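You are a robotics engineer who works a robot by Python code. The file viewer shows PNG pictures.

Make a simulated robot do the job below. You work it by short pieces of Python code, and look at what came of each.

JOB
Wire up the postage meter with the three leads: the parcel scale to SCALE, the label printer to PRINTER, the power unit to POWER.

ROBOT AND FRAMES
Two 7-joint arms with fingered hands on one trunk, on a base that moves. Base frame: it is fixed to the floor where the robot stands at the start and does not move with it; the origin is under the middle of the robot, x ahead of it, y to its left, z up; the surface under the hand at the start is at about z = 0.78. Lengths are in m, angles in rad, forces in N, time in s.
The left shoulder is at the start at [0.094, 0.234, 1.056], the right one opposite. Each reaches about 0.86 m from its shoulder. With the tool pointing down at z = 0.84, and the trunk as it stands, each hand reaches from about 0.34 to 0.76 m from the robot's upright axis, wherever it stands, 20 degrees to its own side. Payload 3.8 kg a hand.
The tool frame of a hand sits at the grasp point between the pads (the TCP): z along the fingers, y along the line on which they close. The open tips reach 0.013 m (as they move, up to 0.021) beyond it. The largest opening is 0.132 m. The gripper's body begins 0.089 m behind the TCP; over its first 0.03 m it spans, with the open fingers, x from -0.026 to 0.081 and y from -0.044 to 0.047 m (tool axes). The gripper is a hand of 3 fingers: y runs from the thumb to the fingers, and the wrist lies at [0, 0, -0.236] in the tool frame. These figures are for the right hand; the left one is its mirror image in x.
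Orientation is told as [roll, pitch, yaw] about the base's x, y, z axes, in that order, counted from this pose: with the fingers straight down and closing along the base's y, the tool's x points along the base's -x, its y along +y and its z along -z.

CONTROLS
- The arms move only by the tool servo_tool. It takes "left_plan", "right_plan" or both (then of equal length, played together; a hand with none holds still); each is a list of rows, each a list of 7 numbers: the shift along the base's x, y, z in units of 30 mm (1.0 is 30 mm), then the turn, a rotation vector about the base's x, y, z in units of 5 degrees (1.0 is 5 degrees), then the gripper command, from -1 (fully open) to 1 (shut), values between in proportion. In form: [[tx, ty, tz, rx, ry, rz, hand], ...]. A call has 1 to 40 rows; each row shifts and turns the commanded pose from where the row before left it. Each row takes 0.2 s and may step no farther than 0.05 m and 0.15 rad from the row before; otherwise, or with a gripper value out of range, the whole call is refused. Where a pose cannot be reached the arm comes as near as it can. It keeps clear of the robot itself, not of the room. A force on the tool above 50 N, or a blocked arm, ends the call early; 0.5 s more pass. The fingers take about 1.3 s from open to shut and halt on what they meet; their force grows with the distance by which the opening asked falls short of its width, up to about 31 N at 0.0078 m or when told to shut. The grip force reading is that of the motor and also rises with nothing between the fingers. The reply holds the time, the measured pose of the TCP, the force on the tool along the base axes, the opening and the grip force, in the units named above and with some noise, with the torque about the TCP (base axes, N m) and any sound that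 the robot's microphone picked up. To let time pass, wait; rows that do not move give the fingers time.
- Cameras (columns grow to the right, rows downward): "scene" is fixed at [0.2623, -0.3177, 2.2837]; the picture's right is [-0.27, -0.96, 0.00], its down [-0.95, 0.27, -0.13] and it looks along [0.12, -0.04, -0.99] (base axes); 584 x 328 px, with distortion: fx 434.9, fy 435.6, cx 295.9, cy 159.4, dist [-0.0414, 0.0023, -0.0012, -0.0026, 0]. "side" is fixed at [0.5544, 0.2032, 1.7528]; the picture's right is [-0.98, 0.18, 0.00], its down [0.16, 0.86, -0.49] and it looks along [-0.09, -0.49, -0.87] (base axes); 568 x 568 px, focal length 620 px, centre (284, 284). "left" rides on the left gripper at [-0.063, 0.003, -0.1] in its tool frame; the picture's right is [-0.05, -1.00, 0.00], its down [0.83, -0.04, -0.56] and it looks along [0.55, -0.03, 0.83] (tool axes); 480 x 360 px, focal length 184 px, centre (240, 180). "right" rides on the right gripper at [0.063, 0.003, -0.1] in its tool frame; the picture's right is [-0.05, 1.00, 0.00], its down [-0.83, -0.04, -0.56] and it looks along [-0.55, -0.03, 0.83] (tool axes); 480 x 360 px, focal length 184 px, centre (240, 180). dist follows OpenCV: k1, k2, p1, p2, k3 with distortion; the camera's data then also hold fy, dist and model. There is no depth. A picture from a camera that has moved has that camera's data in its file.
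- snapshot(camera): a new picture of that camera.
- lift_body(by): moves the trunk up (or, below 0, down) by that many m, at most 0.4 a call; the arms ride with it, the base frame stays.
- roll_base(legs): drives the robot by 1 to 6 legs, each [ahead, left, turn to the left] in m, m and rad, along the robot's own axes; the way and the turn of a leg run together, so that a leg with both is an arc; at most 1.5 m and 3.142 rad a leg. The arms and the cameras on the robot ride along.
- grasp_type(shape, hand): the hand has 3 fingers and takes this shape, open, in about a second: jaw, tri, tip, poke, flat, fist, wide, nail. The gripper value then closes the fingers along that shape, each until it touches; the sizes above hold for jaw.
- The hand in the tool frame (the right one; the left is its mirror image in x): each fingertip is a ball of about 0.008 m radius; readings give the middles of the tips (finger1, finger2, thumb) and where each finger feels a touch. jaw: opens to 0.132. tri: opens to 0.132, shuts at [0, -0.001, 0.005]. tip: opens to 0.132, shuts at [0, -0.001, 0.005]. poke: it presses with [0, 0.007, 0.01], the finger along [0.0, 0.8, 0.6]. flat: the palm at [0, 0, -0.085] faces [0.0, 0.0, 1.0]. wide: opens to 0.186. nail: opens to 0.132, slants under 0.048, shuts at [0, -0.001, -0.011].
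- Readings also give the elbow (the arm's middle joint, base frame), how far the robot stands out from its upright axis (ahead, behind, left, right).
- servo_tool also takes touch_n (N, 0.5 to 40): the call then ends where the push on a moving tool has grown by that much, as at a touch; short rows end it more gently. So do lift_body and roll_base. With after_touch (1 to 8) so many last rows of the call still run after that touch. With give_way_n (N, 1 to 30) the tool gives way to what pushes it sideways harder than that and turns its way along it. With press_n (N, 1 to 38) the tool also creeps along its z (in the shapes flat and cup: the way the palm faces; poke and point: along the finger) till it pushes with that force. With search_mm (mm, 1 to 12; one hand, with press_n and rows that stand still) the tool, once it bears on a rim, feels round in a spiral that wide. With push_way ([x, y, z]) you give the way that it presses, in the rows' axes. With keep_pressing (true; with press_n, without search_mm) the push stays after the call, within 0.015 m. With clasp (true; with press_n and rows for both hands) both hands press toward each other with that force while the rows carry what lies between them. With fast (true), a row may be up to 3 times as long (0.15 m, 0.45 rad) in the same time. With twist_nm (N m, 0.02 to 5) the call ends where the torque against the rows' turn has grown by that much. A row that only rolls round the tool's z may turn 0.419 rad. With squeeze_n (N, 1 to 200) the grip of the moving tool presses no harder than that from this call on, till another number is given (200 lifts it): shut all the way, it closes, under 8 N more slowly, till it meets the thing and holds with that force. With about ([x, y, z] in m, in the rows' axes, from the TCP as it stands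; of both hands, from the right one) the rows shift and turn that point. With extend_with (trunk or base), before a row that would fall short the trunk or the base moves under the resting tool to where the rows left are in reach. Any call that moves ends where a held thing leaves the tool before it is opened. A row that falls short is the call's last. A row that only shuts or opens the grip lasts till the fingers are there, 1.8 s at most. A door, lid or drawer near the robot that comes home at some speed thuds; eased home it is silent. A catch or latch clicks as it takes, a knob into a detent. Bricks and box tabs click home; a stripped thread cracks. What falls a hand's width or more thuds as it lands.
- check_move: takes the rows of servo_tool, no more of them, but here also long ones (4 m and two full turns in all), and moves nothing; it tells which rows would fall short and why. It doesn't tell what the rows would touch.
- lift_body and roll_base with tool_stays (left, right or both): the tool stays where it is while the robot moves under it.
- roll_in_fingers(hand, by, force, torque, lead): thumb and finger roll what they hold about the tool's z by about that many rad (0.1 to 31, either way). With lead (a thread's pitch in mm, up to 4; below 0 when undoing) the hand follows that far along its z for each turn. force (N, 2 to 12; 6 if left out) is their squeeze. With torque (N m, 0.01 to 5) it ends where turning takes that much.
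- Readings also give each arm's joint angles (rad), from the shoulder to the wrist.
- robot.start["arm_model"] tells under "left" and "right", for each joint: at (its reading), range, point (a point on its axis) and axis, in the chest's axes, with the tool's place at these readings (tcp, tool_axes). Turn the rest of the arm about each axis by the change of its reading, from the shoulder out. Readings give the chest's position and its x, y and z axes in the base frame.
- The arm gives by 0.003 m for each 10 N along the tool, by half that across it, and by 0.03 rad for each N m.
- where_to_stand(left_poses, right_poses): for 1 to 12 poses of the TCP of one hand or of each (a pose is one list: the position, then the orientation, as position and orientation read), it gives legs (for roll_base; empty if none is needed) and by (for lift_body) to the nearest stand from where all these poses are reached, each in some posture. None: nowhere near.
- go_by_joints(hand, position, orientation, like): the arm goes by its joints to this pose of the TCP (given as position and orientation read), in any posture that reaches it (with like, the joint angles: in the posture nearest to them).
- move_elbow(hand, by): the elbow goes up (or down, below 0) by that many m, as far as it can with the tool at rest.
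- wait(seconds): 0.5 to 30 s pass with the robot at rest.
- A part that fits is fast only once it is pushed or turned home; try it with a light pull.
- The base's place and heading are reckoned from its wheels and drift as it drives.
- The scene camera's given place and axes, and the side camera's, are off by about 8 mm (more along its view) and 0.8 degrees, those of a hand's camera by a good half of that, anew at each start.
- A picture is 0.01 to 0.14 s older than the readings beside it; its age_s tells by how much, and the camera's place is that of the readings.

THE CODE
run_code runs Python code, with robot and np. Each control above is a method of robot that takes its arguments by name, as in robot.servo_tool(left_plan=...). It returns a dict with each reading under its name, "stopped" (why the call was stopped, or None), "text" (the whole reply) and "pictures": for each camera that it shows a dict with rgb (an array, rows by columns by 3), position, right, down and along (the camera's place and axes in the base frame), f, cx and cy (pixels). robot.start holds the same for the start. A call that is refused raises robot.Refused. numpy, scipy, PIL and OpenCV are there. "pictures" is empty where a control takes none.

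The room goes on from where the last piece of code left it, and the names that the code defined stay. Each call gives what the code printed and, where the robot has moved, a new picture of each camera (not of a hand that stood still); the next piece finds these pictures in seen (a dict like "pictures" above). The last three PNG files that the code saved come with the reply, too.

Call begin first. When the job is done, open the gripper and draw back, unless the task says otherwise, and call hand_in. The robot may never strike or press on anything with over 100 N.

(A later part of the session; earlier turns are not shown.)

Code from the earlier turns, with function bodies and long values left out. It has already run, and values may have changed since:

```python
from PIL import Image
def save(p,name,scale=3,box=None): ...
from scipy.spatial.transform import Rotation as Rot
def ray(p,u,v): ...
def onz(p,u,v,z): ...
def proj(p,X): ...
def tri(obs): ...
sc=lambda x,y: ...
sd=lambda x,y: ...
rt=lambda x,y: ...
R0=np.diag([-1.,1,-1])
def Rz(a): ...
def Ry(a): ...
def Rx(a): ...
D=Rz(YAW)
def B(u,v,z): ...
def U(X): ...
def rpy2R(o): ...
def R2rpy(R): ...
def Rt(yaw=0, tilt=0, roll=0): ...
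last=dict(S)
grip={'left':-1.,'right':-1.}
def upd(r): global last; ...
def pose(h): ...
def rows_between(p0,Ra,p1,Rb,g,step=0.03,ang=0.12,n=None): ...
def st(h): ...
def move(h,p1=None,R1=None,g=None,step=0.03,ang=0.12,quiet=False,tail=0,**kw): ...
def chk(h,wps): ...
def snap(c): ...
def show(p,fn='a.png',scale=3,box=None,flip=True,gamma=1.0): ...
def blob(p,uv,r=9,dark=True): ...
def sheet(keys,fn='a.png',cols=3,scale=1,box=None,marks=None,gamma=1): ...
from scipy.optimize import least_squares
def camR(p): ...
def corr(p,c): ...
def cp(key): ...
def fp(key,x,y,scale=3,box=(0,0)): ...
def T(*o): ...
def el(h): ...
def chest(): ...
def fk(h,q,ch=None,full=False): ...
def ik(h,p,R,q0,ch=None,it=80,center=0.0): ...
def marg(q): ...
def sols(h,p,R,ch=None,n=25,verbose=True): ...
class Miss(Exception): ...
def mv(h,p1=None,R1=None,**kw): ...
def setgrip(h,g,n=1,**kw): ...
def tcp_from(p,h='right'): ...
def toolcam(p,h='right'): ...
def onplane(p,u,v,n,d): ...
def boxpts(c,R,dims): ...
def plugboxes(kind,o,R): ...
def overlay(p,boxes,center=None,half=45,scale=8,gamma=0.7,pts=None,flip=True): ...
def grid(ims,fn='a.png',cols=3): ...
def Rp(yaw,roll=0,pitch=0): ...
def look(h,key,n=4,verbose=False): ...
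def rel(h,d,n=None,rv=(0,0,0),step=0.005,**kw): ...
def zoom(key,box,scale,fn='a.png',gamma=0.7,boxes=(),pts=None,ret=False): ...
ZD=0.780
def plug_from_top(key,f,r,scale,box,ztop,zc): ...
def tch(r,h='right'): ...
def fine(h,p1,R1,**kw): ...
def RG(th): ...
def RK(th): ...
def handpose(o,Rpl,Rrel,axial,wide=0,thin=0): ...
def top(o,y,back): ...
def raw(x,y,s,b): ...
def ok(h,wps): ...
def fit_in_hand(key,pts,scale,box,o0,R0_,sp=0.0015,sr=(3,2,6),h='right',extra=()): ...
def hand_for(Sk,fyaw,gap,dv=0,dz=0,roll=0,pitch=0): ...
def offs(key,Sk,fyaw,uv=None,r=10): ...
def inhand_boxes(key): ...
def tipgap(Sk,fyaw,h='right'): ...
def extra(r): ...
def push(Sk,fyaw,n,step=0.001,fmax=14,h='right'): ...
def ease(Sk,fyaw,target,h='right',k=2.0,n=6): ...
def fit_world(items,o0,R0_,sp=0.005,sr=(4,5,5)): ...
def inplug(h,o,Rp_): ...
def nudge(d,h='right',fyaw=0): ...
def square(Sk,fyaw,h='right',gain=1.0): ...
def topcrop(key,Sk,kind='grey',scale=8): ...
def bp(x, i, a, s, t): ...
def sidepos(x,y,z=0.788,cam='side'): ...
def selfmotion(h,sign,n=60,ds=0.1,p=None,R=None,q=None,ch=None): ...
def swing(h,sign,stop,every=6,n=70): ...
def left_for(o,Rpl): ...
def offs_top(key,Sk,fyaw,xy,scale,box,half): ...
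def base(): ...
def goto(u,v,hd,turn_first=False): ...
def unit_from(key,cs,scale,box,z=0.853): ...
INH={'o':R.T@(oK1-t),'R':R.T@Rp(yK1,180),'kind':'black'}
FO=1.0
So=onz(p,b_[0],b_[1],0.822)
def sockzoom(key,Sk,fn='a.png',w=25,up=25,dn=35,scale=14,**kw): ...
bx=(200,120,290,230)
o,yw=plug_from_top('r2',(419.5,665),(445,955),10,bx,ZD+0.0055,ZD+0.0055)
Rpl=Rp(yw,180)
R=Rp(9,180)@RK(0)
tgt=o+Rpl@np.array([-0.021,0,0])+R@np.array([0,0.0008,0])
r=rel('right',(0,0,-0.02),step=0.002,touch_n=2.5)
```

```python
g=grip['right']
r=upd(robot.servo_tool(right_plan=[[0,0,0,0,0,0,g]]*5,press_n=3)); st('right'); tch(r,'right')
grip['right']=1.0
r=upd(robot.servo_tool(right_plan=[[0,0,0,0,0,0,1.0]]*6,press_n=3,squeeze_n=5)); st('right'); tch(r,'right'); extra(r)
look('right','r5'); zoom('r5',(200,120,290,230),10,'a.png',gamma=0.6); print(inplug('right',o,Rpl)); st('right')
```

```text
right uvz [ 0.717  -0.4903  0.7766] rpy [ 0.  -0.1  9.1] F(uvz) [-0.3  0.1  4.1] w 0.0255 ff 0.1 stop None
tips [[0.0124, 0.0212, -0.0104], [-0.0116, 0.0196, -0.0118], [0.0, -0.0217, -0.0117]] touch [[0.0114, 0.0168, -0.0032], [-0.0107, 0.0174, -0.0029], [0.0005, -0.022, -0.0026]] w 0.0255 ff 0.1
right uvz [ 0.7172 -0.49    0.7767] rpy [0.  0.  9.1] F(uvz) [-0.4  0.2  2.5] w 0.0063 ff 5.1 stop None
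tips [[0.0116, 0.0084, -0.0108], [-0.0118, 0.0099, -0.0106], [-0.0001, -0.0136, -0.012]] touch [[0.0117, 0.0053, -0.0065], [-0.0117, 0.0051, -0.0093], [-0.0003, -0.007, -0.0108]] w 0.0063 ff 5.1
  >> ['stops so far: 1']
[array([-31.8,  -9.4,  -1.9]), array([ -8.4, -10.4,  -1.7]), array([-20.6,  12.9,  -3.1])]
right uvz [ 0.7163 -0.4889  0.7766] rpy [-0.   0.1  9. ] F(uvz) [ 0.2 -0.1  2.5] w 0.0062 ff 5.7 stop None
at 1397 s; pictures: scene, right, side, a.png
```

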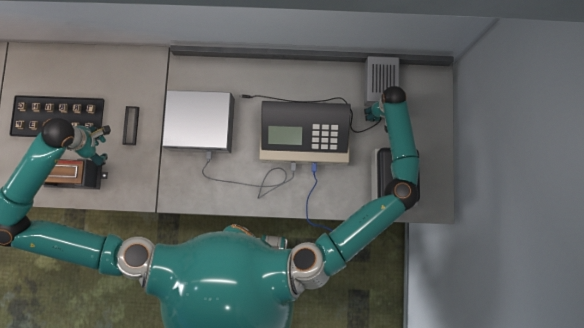

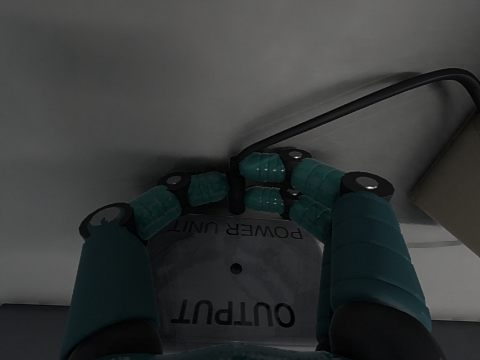

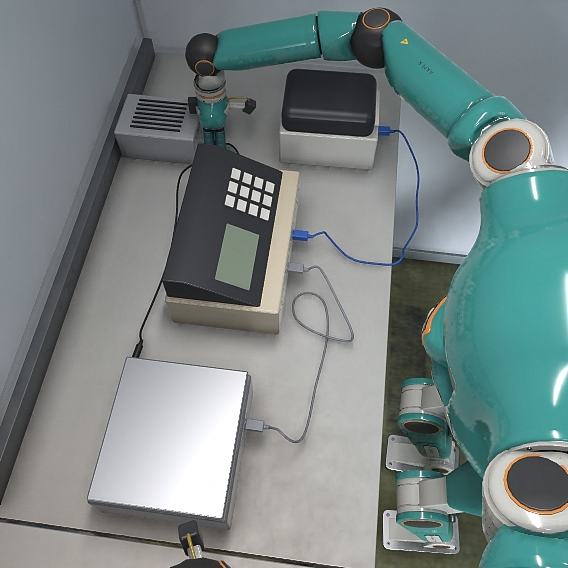

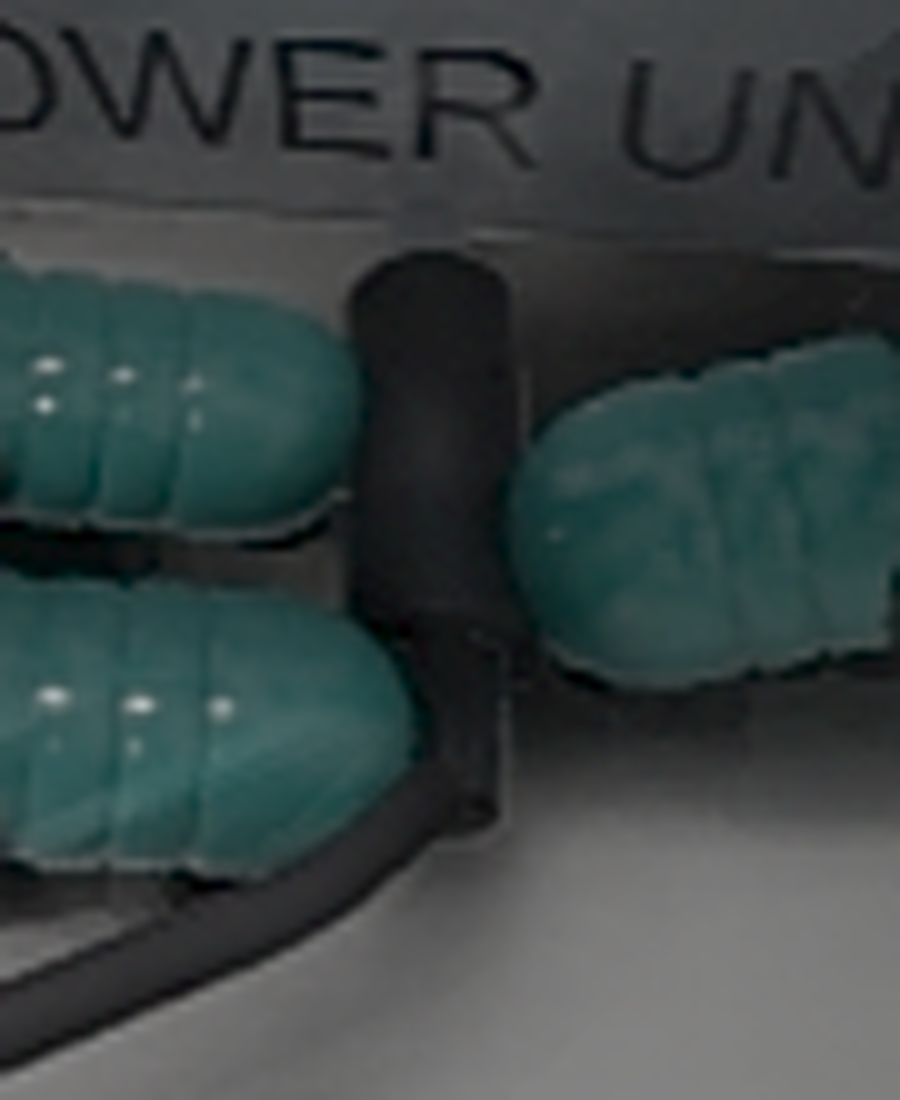

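```python
rel('right',(0,0,0.005),step=0.003); rel('right',(-0.006,0,0),step=0.003)
r=setgrip('right',1.0,3); st('right'); tch(r,'right')
look('right','r6'); 
r=setgrip('right',1.0,6,squeeze_n=10); st('right'); tch(r,'right'); extra(r)
look('right','r7'); st('right')
r=upd(robot.wait(seconds=5)); look('right','r8'); st('right'); tch(last,'right') if False else None
bx=(215,130,275,215)
Image.fromarray(np.hstack([zoom(k,bx,9,gamma=0.5,ret=True) for k in ['r6','r7','r8']])).save('a.png')
```

```text
right uvz [ 0.7116 -0.4891  0.78  ] rpy [0.  0.  9.1] F(uvz) [ 0.2  1.  -0.5] w 0.0062 ff 4.8 stop None
tips [[0.0116, 0.0084, -0.0108], [-0.0118, 0.0099, -0.0106], [-0.0001, -0.0136, -0.012]] touch [[0.0113, 0.0023, -0.0104], [-0.0107, 0.0035, -0.0099], [-0.0002, -0.0072, -0.0109]] w 0.0062 ff 4.8
right uvz [ 0.7116 -0.4891  0.78  ] rpy [-0.1  0.   9.1] F(uvz) [-0.1  0.4  0.6] w 0.0047 ff 9.5 stop None
tips [[0.0116, 0.0084, -0.0108], [-0.0118, 0.0099, -0.0106], [-0.0005, -0.0128, -0.0119]] touch [[0.0111, 0.0027, -0.0096], [-0.0107, 0.0039, -0.0098], [-0.0004, -0.0072, -0.0095]] w 0.0047 ff 9.5
  >> ['stops so far: 1']
right uvz [ 0.7109 -0.4887  0.7803] rpy [0. 0. 9.] F(uvz) [-0.5  0.6 -0.4] w 0.0047 ff 9.6 stop None
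right uvz [ 0.7107 -0.4887  0.7804] rpy [-0.  0.  9.] F(uvz) [-0.1  0.1 -0.2] w 0.0046 ff 9.9 stop None
at 1420 s; pictures: scene, right, side, a.png
```

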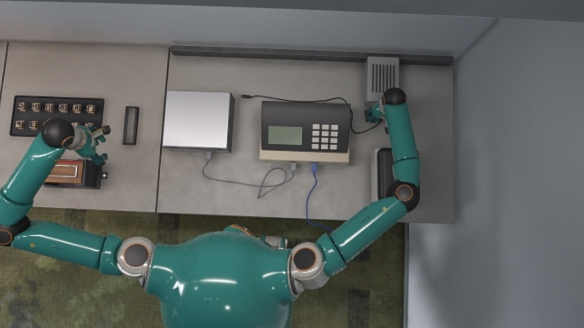

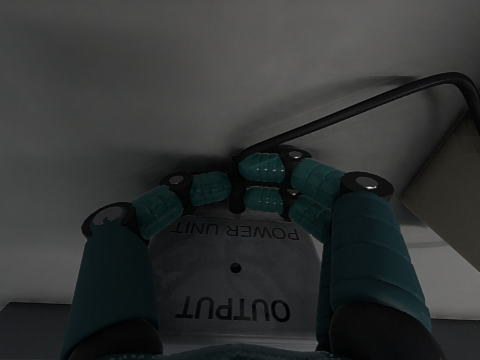

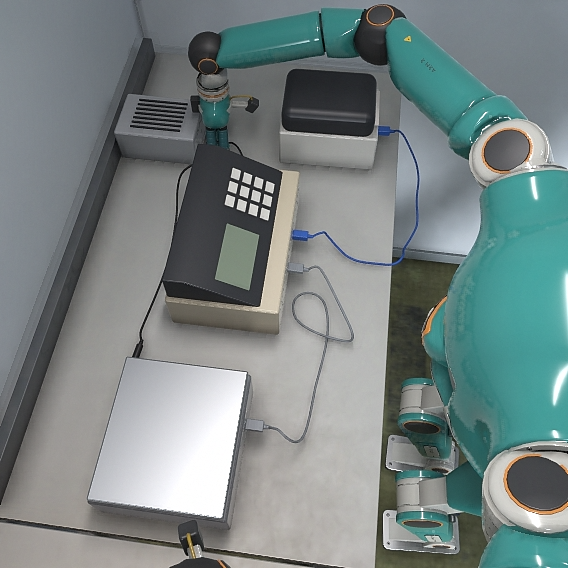

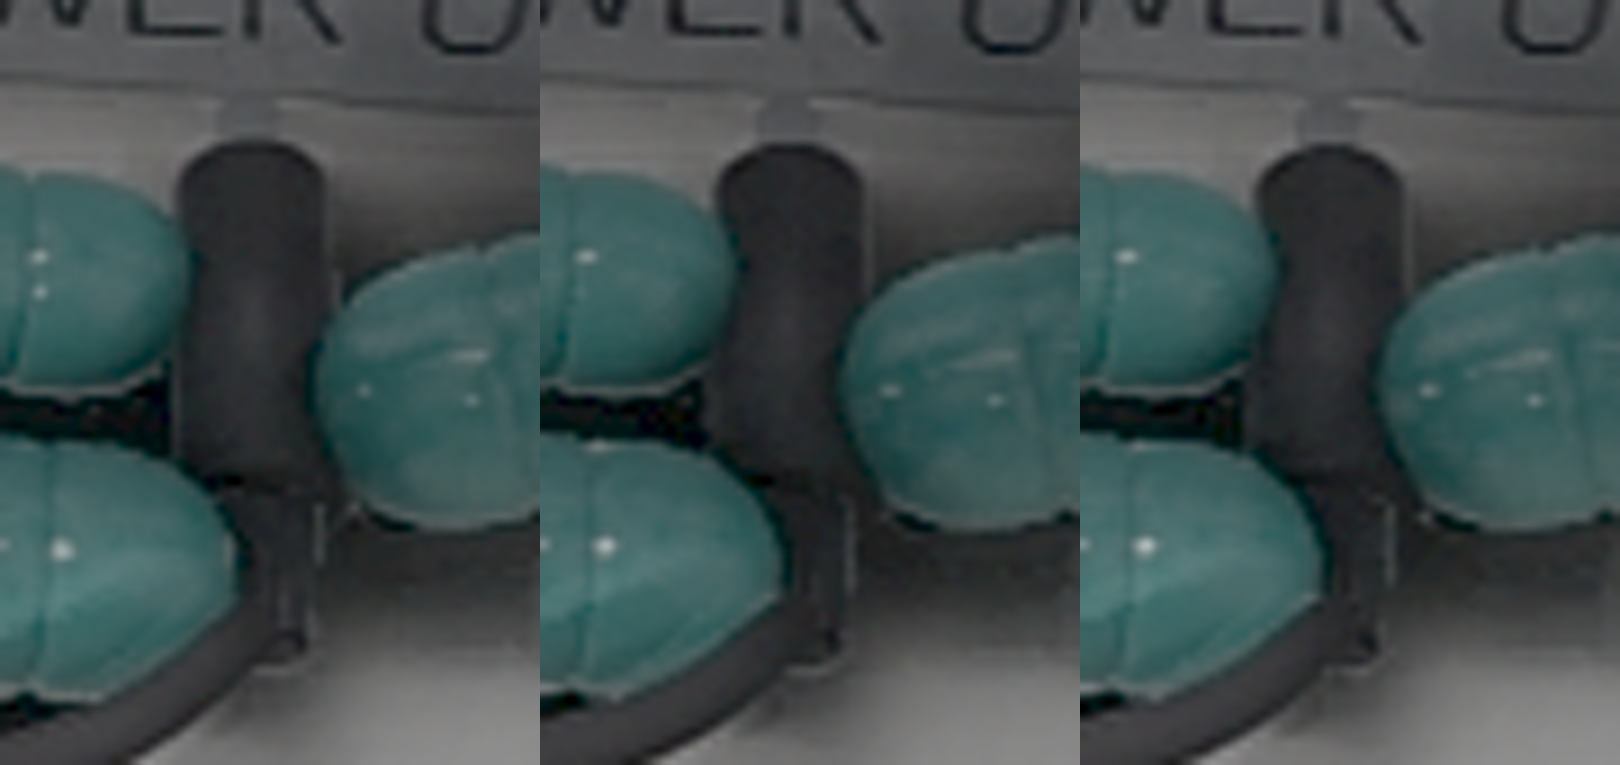

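```python
R0_=np.diag([-1.,-1,1])@Rz(np.radians(-2))
print(R0_.round(3))
oi,Ri=fit_in_hand('r8',[((0,0,0),(250,195)),((-0.0372,0,0),(272,645)),((0.0065,0,0),(247,120))],9,bx,np.array([-0.0205,-0.0018,-0.0088]),R0_,sp=0.001,sr=(1,1.5,6))
print(oi,Ri.round(3))
INH.update(o=oi,R=Ri)
p_,R_=hand_for(So,FO,0.006); print(U(p_),np.degrees(Rot.from_matrix(D.T@R_@R0.T).as_euler('xyz')))
```

```text
[[-0.999 -0.035  0.   ]
 [ 0.035 -0.999  0.   ]
 [ 0.     0.     1.   ]]
do [-0.0001  0.0005 -0.0004] dr [-0.   1.1  3.2] res [-0.   0.5 -0.   0.  -0.  -0.6]
[-0.0206 -0.0013 -0.0092] [[-1.     0.021 -0.019]
 [-0.021 -1.    -0.   ]
 [-0.019  0.     1.   ]]
[ 0.7105 -0.4858  0.8132] [0.0048 1.0933 2.1768]
at 1420 s; pictures: none, as the robot has not moved
```

```python
p_,R_=hand_for(So,FO+2,0.005)
t,R=pose('right')
move('right',np.r_[(p_-D@np.array([0.002,0,0]))[:2],t[2]+0.004],R_,step=0.004,ang=0.04,touch_n=3)
move('right',p_,R_,step=0.006,touch_n=3)
look('right','r9'); offs('r9',So,FO); tipgap(So,FO); b=sockzoom('r9',So,gamma=0.5,up=20,dn=60,scale=12); st('right')
```

```text
right uvz [ 0.7104 -0.4886  0.7841] rpy [-0.1  0.9  4.2] F(uvz) [ 0.  -0.4 -0.1] w 0.0046 ff 10.8 stop None
right uvz [ 0.7113 -0.4854  0.8138] rpy [-0.1  0.9  4.2] F(uvz) [ 0.   0.  -0.6] w 0.0046 ff 10.2 stop None
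socket seen [ 0.7463 -0.4861  0.8235] socket-tip (gap,left,up) mm [ 5.5 -0.5  0.7] plug rpy [ 0.  -0.2  2. ]
  tip in socket frame mm (depth,left,up) [-5.5  0.4  0.8] F [-0.3  0.1  0. ] T [-0.01 -0.   -0.01]
(217, 116, 267, 196) 12
right uvz [ 0.7111 -0.4865  0.8139] rpy [0.  0.9 4.2] F(uvz) [-0.3  0.1  0. ] w 0.0046 ff 9.6 stop None
at 1425 s; pictures: scene, right, side, a.png
```

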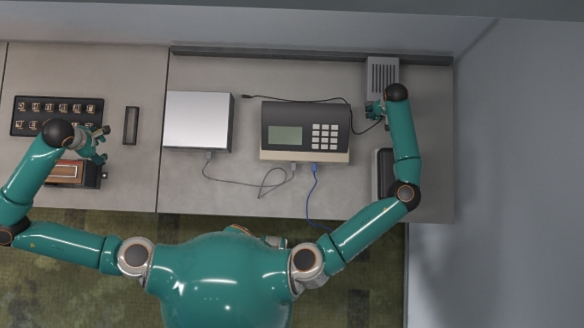

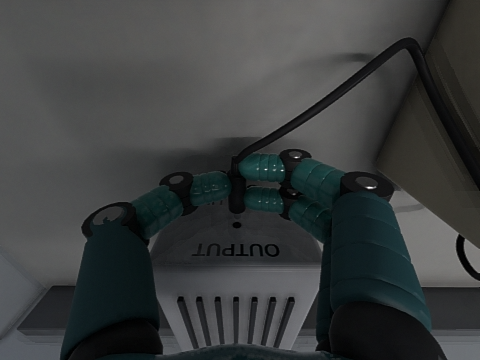

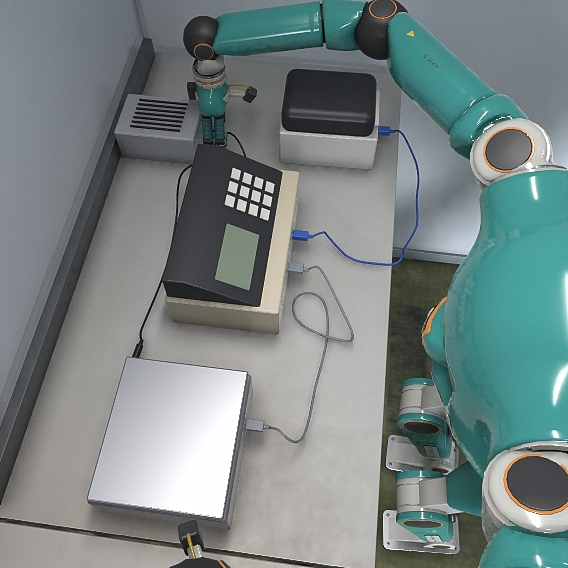

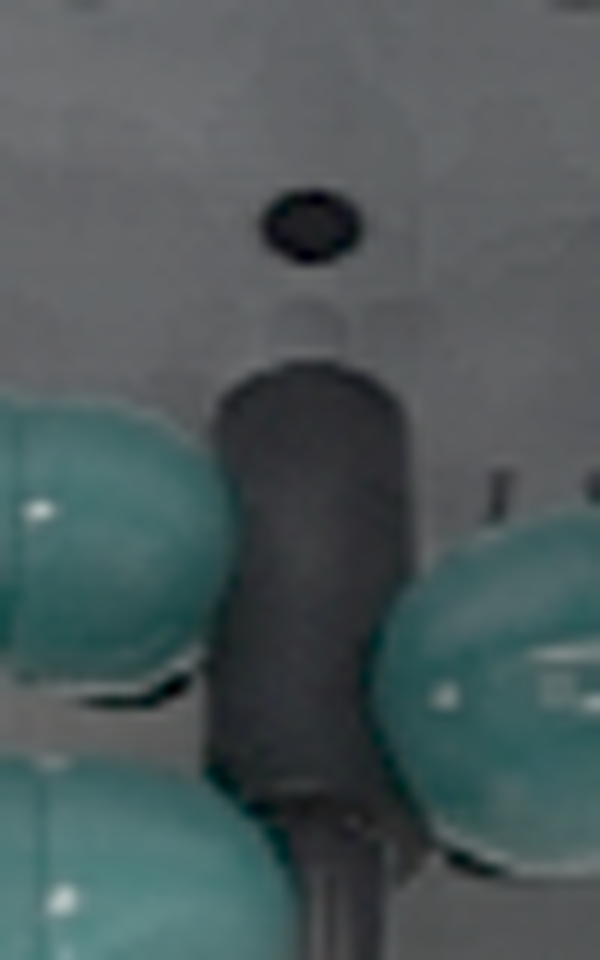

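```python
obs=[]
for k in ['r1','r2','r3','r4','r5','r6','r8','r9']:
    p=cp(k); uv=blob(p,proj(p,So)[0],7); obs.append((p,uv[:2])); print(k,np.round(uv,2),proj(p,So)[0].round(2))
def resS(x): return np.concatenate([proj(p,x)[0]-np.array(uv) for p,uv in obs])
s=least_squares(resS,So,x_scale=0.001); print(U(s.x),s.fun.round(2))
```

```text
r1 [235.31 187.32  19.8 ] [236.   186.59]
r2 [237.17 210.2   37.31] [236.41 209.76]
r3 [237.03 237.11  62.08] [238.17 236.73]
r4 [237.22 264.26 100.01] [236.69 262.72]
r5 [236.08 268.63 101.73] [236.49 268.73]
r6 [235.67 267.97  91.55] [235.32 267.85]
r8 [235.68 268.03  91.28] [235.11 267.99]
r9 [236.98 225.06  44.68] [237.05 223.53]
[ 0.7478 -0.4859  0.8213] [ 0.72  0.13 -0.76  0.41  1.11  0.3  -0.54 -1.1   0.39  0.48 -0.35  0.23 -0.57  0.31  0.23 -0.75]
at 1425 s; pictures: none, as the robot has not moved
```

```python
So=B(0.747,-0.4859,0.822)
nudge([4,-0.3,-0.5],fyaw=FO)
look('right','s1'); offs('s1',So,FO); tipgap(So,FO); b=sockzoom('s1',So,gamma=0.5,up=20,dn=40,scale=14); st('right')
```

```text
>> ['stops so far: 1']
socket seen [ 0.747  -0.4861  0.8218] socket-tip (gap,left,up) mm [ 2.9 -0.7  0.5] plug rpy [-0.  -0.2  2. ]
  tip in socket frame mm (depth,left,up) [-2.9  0.5 -0.7] F [-0.   0.3 -0.2] T [0.02 0.02 0.02]
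(218, 117, 268, 177) 14
right uvz [ 0.7143 -0.4862  0.8124] rpy [-0.   0.9  4.2] F(uvz) [-0.   0.3 -0.2] w 0.0046 ff 10.2 stop None
at 1428 s; pictures: scene, right, side, a.png
```

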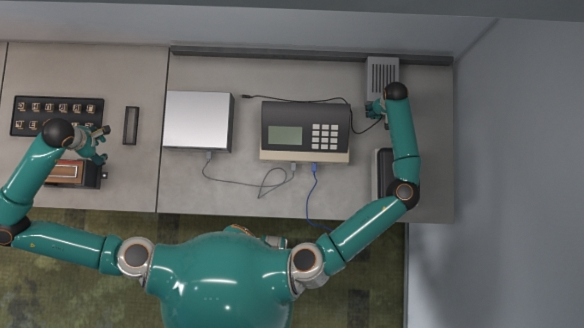

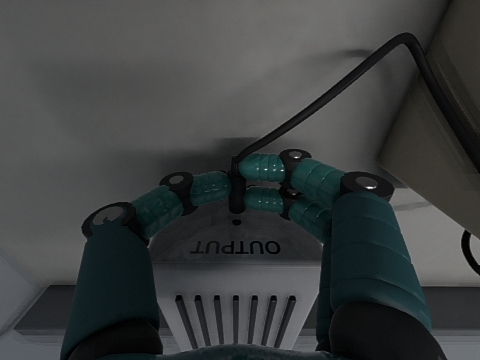

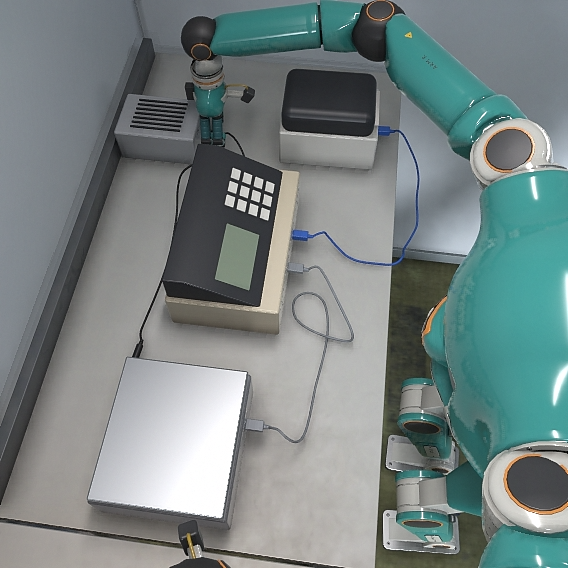

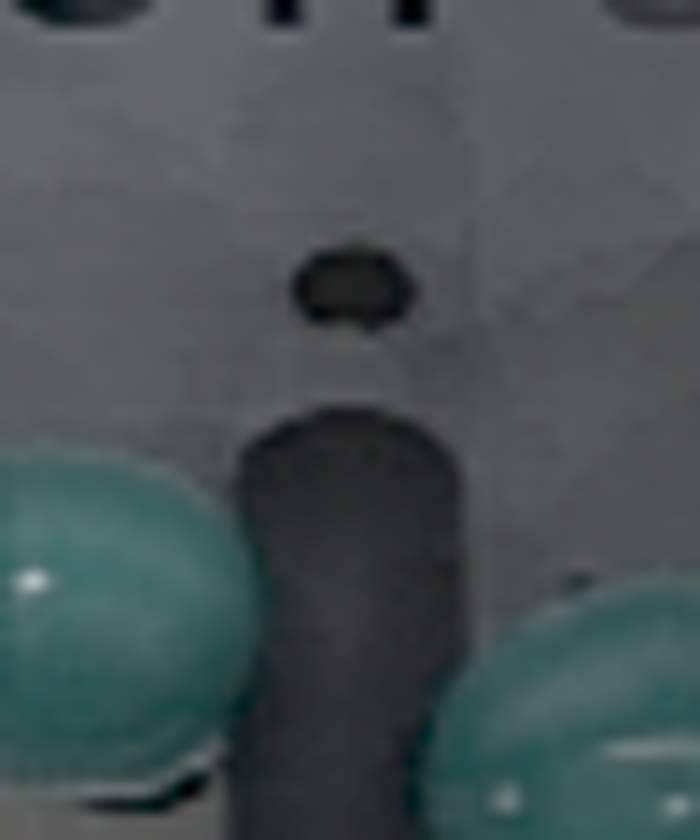

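```python
def push(Sk,fyaw,n,step=0.001,fmax=14,h='right',side=99):
    for i in range(n):
        d=Rp(fyaw)@np.array([step,0,0])
        r=upd(robot.servo_tool(**{h+'_plan':[list(map(float,np.r_[d/0.03,0,0,0,grip[h]]))]+[[0,0,0,0,0,0,grip[h]]]*3}))
        last[h+'_ft_force']=r.get(h+'_mean force',r[h+'_ft_force']); tipgap(Sk,fyaw,h)
        if 'heard' in r['text'] or r['stopped']: extra(r)
        F=Rp(fyaw).T@np.array(last[h+'_ft_force'])
        if -F[0]>fmax or np.hypot(F[1],F[2])>side or r['stopped'] or 'heard' in r['text']: break
    return r
nudge([1,-0.4,0.5],fyaw=FO); tipgap(So,FO)
r=push(So,FO,6,0.001,fmax=1.5,side=1.8); tch(r,'right')
look('right','s2'); tipgap(So,FO); b=sockzoom('s2',So,gamma=0.5,up=20,dn=40,scale=14); st('right')
```

```text
>> ['stops so far: 1']
  tip in socket frame mm (depth,left,up) [-1.2 -0.5  0.8] F [ 0.4 -0.2 -0.1] T [ 0.02  0.01 -0.02]
  tip in socket frame mm (depth,left,up) [-0.6 -0.9  0.1] F [-0.4  0.1 -0.1] T [0.   0.02 0.03]
  tip in socket frame mm (depth,left,up) [ 2.2 -0.9  0.6] F [-1.   0.2  0.4] T [-0.01 -0.07  0.01]
  tip in socket frame mm (depth,left,up) [1.6 0.4 0.2] F [-2.   0.4  0. ] T [ 0.01 -0.04  0.04]
tips [[0.0116, 0.0084, -0.0108], [-0.0118, 0.0099, -0.0106], [-0.0005, -0.0128, -0.0119]] touch [[0.0105, 0.0036, -0.0074], [-0.0105, 0.0044, -0.0105], [-0.0002, -0.0067, -0.0104]] w 0.0046 ff 10.3
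  tip in socket frame mm (depth,left,up) [ 1.2  0.4 -0.3] F [-1.8  0.2  0.4] T [ 0.02 -0.   -0.03]
(217, 122, 267, 182) 14
right uvz [ 0.7184 -0.4862  0.8128] rpy [-0.   0.8  4.2] F(uvz) [-1.8  0.2  0.4] w 0.0046 ff 10.1 stop None
at 1433 s; pictures: scene, right, side, a.png
```

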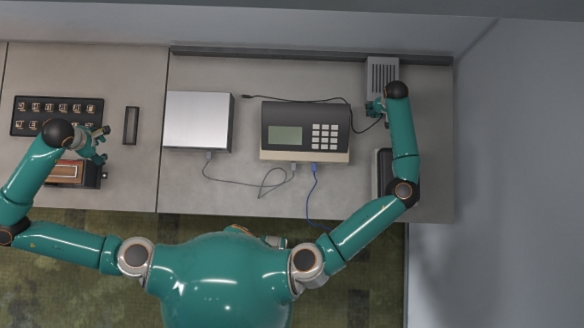

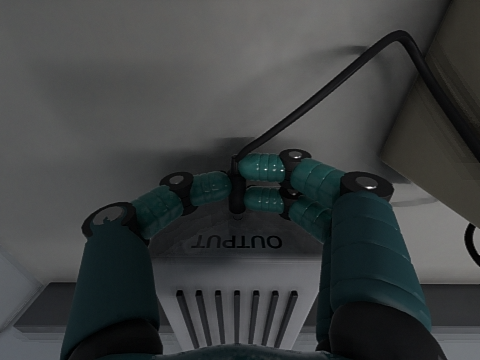

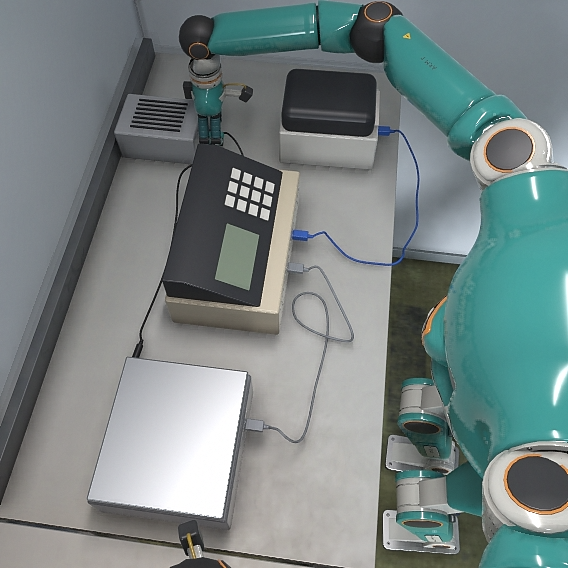

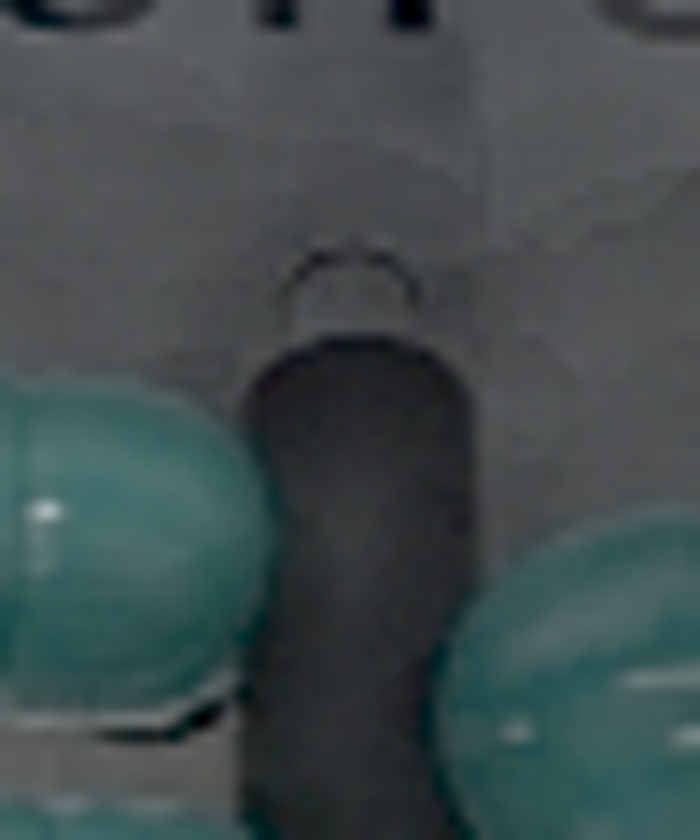

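```python
nudge([0,0,0.7],fyaw=FO); tipgap(So,FO)
look('right','s3'); tipgap(So,FO); b=sockzoom('s3',So,gamma=0.5,up=20,dn=40,scale=14); st('right')
```

```text
>> ['stops so far: 1']
  tip in socket frame mm (depth,left,up) [1.6 0.4 0.1] F [-1.6  0.3  0.4] T [-0.02 -0.02  0.  ]
  tip in socket frame mm (depth,left,up) [ 1.2  0.4 -0.3] F [-2.1  0.3  0.2] T [ 0.03 -0.    0.03]
(217, 122, 267, 182) 14
right uvz [ 0.7184 -0.4862  0.8128] rpy [-0.   0.8  4.2] F(uvz) [-2.1  0.3  0.2] w 0.0046 ff 9.8 stop None
at 1436 s; pictures: scene, side, a.png
```

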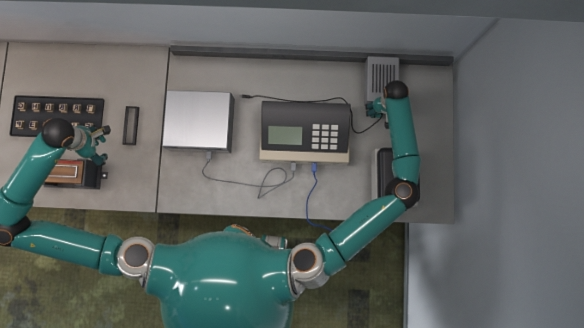

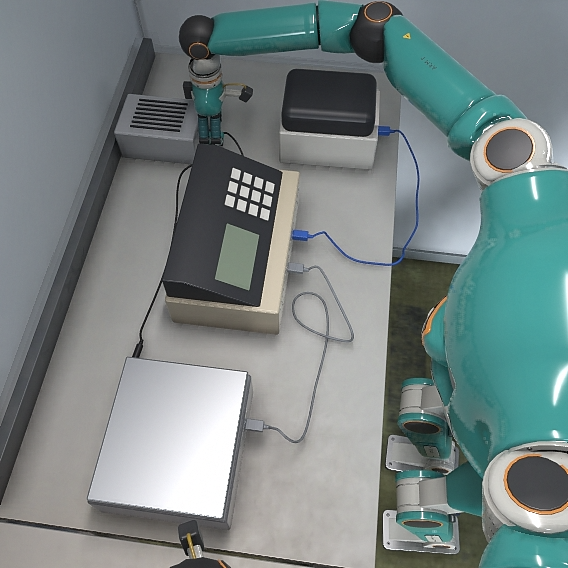

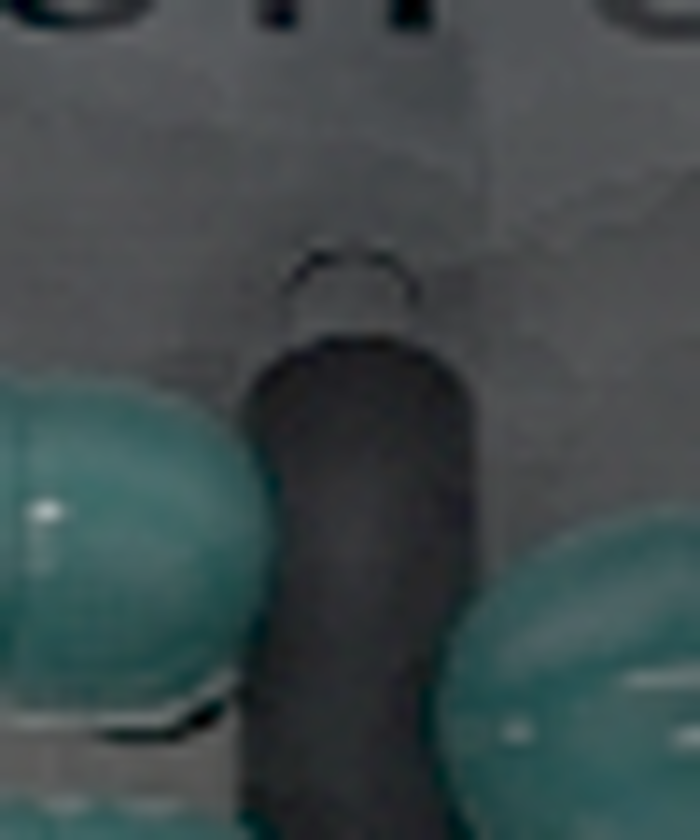

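```python
nudge([0,0,0.7],fyaw=FO); tipgap(So,FO)
look('right','s3'); tipgap(So,FO); b=sockzoom('s3',So,gamma=0.5,up=20,dn=40,scale=14); st('right')
```

```text
>> ['stops so far: 1']
  tip in socket frame mm (depth,left,up) [-0.6 -0.7  3.1] F [-1.7 -0.5 -0. ] T [0.   0.   0.02]
  tip in socket frame mm (depth,left,up) [-0.  -0.7  1.6] F [-0.6 -0.2 -0.2] T [0.02 0.01 0.02]
(216, 122, 266, 182) 14
right uvz [ 0.7173 -0.4873  0.8148] rpy [0.  0.9 4.2] F(uvz) [-0.6 -0.2 -0.2] w 0.0045 ff 9.5 stop None
at 1439 s; pictures: scene, side, a.png
```

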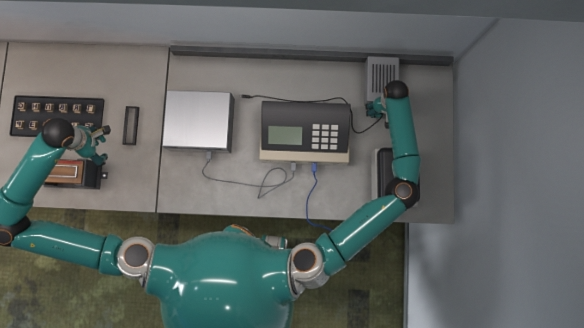

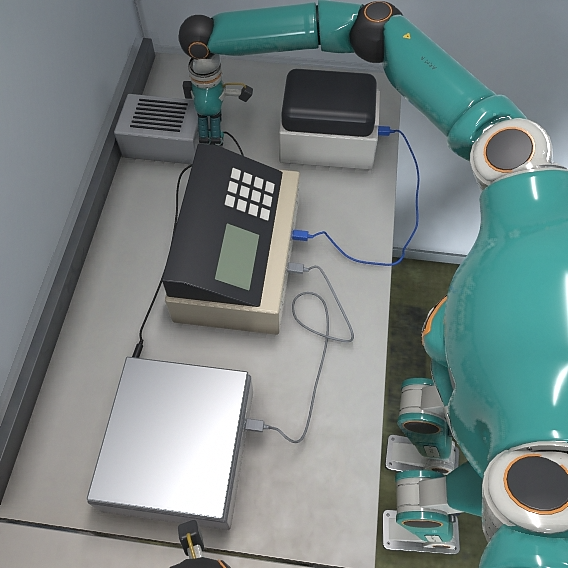

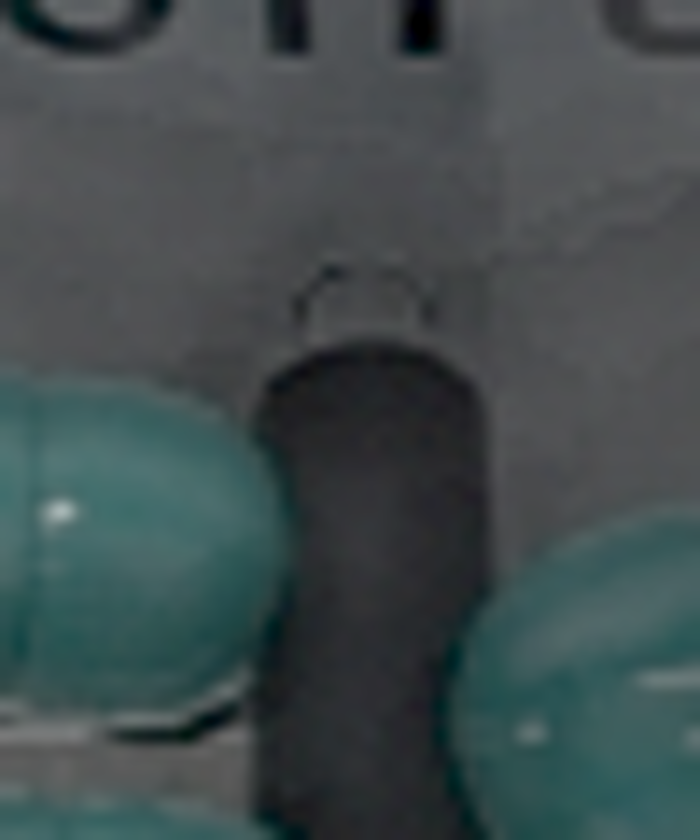

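```python
r=push(So,FO,5,0.001,fmax=3.5,side=2.0); tch(r,'right')
look('right','s4'); tipgap(So,FO); b=sockzoom('s4',So,gamma=0.5,up=20,dn=40,scale=14); st('right')
```

```text
tip in socket frame mm (depth,left,up) [-0.3 -0.9  3. ] F [-2.6  0.  -0. ] T [ 0.01 -0.01  0.02]
  tip in socket frame mm (depth,left,up) [ 2.2 -1.6  2.3] F [-3.7  0.3 -0.3] T [ 0.05 -0.05  0.  ]
tips [[0.0121, 0.0074, -0.0112], [-0.0118, 0.0099, -0.0106], [-0.0005, -0.0128, -0.0119]] touch [[0.0116, 0.0029, -0.0089], [-0.0107, 0.0039, -0.0101], [0.0007, -0.0072, -0.0096]] w 0.0045 ff 10.6
  tip in socket frame mm (depth,left,up) [ 2.2 -0.8  1.8] F [-3.9  0.5 -0.3] T [-0.01 -0.06 -0.05]
(216, 125, 266, 185) 14
right uvz [ 0.7195 -0.4873  0.8149] rpy [-0.   1.   4.2] F(uvz) [-3.9  0.4 -0.3] w 0.0045 ff 10.5 stop None
at 1443 s; pictures: scene, side, a.png
```

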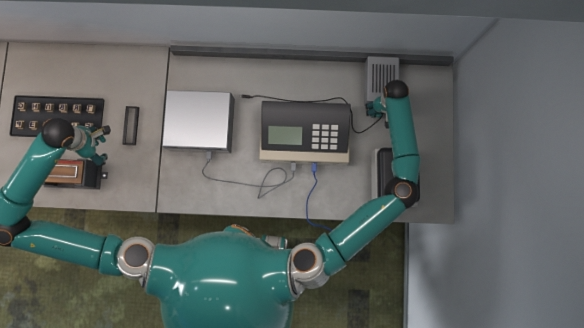

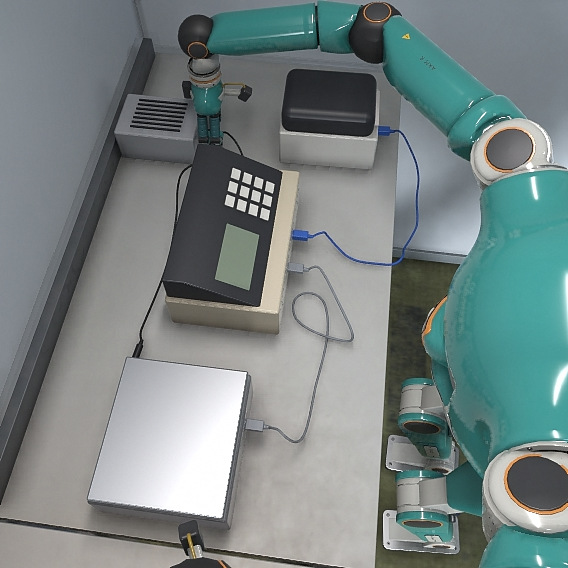

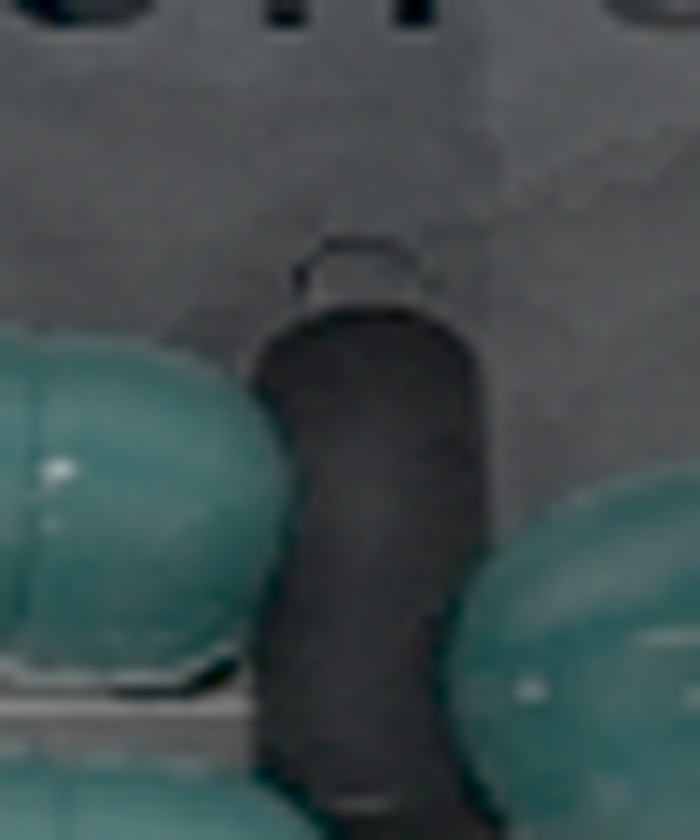

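```python
nudge([0.5,0.6,-0.5],fyaw=FO); tipgap(So,FO)
r=push(So,FO,4,0.001,fmax=6.5,side=2.5); tch(r,'right')
look('right','s5'); tipgap(So,FO); b=sockzoom('s5',So,gamma=0.5,up=20,dn=40,scale=14); st('right')
```

```text
>> ['stops so far: 1']
  tip in socket frame mm (depth,left,up) [ 2.6 -1.3  2.3] F [-4.2  0.2 -0.1] T [ 0.04 -0.02 -0.04]
  tip in socket frame mm (depth,left,up) [ 2.8 -0.1  0.8] F [-5.2  0.  -0.3] T [-0.   -0.03 -0.01]
  tip in socket frame mm (depth,left,up) [ 4.7 -1.5  2.1] F [-5.6  0.1  0.1] T [-0.02 -0.02  0.02]
  tip in socket frame mm (depth,left,up) [ 5.1 -0.1  1.1] F [-7.1 -0.   0.3] T [ 0.01 -0.05  0.01]
tips [[0.0125, 0.0082, -0.011], [-0.0118, 0.0099, -0.0106], [-0.0005, -0.0128, -0.0119]] touch [[0.0096, 0.003, -0.0084], [-0.0107, 0.0041, -0.0103], [0.0, -0.0069, -0.0095]] w 0.0045 ff 10.3
  tip in socket frame mm (depth,left,up) [ 4.9 -0.1  1.2] F [-7.1 -0.3  0.4] T [ 0.01 -0.05 -0.01]
(217, 127, 267, 187) 14
right uvz [ 0.7221 -0.4866  0.8144] rpy [0.  1.1 4.2] F(uvz) [-7.  -0.4  0.4] w 0.0045 ff 10.1 stop None
at 1448 s; pictures: scene, side, a.png
```

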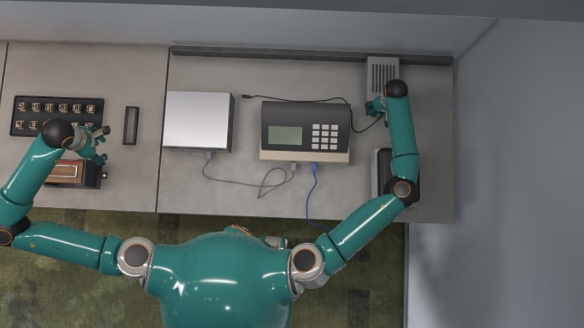

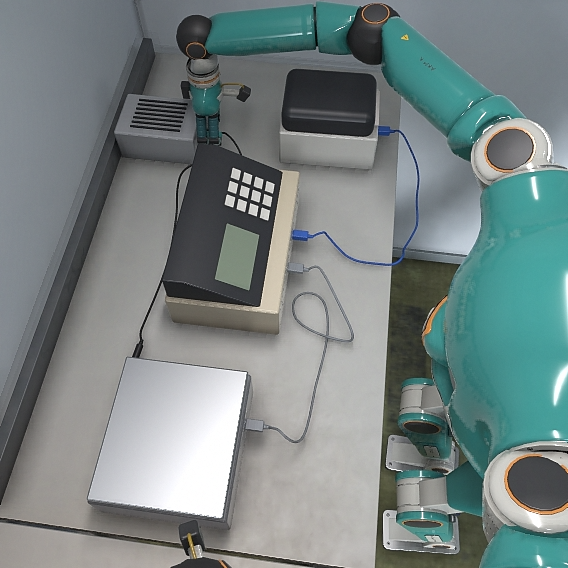

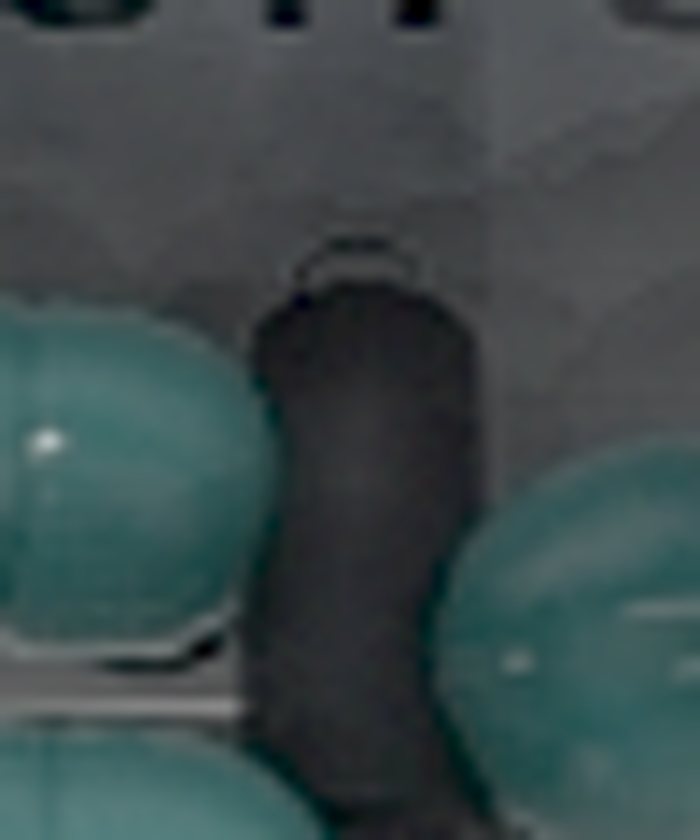

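```python
r=setgrip('right',1.0,3,squeeze_n=13); tch(r,'right')
r=push(So,FO,6,0.001,fmax=12,side=3); tch(r,'right')
look('right','s6'); tipgap(So,FO); b=sockzoom('s6',So,gamma=0.5,up=20,dn=60,w=45,scale=10); st('right')
```

```text
tips [[0.0125, 0.0082, -0.011], [-0.0126, 0.0091, -0.0109], [-0.0005, -0.0128, -0.0119]] touch [[0.011, 0.0019, -0.0074], [-0.0105, 0.0043, -0.0094], [0.0007, -0.0072, -0.0087]] w 0.0041 ff 13.2
  tip in socket frame mm (depth,left,up) [ 5.3 -0.2  1. ] F [-7.5 -0.3  0. ] T [-0.   -0.09  0.02]
  tip in socket frame mm (depth,left,up) [ 4.8 -0.   0.3] F [-9.4  0.4  0.6] T [ 0.   -0.11  0.06]
  tip in socket frame mm (depth,left,up) [ 5.1 -0.1  0.2] F [-10.    0.9  -0.2] T [ 0.04 -0.09  0.03]
  tip in socket frame mm (depth,left,up) [8.5 0.7 1.1] F [-8.2  0.7  0.4] T [-0.02 -0.06  0.07]
  >> ['heard: snap', 'stops so far: 1']
tips [[0.0125, 0.0082, -0.011], [-0.0118, 0.0101, -0.0112], [-0.0005, -0.0128, -0.0119]] touch [[0.0103, 0.0025, -0.0078], [-0.0109, 0.0028, -0.0088], [0.0002, -0.0065, -0.0085]] w 0.004 ff 13.2
  tip in socket frame mm (depth,left,up) [8.8 0.2 1.3] F [-7.6  0.8  0.8] T [-0.02 -0.07 -0.02]
(197, 132, 287, 212) 10
right uvz [ 0.7261 -0.4863  0.8145] rpy [-0.   1.1  4.3] F(uvz) [-7.6  0.7  0.8] w 0.004 ff 13.4 stop None
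at 1455 s; pictures: scene, right, side, a.png
```

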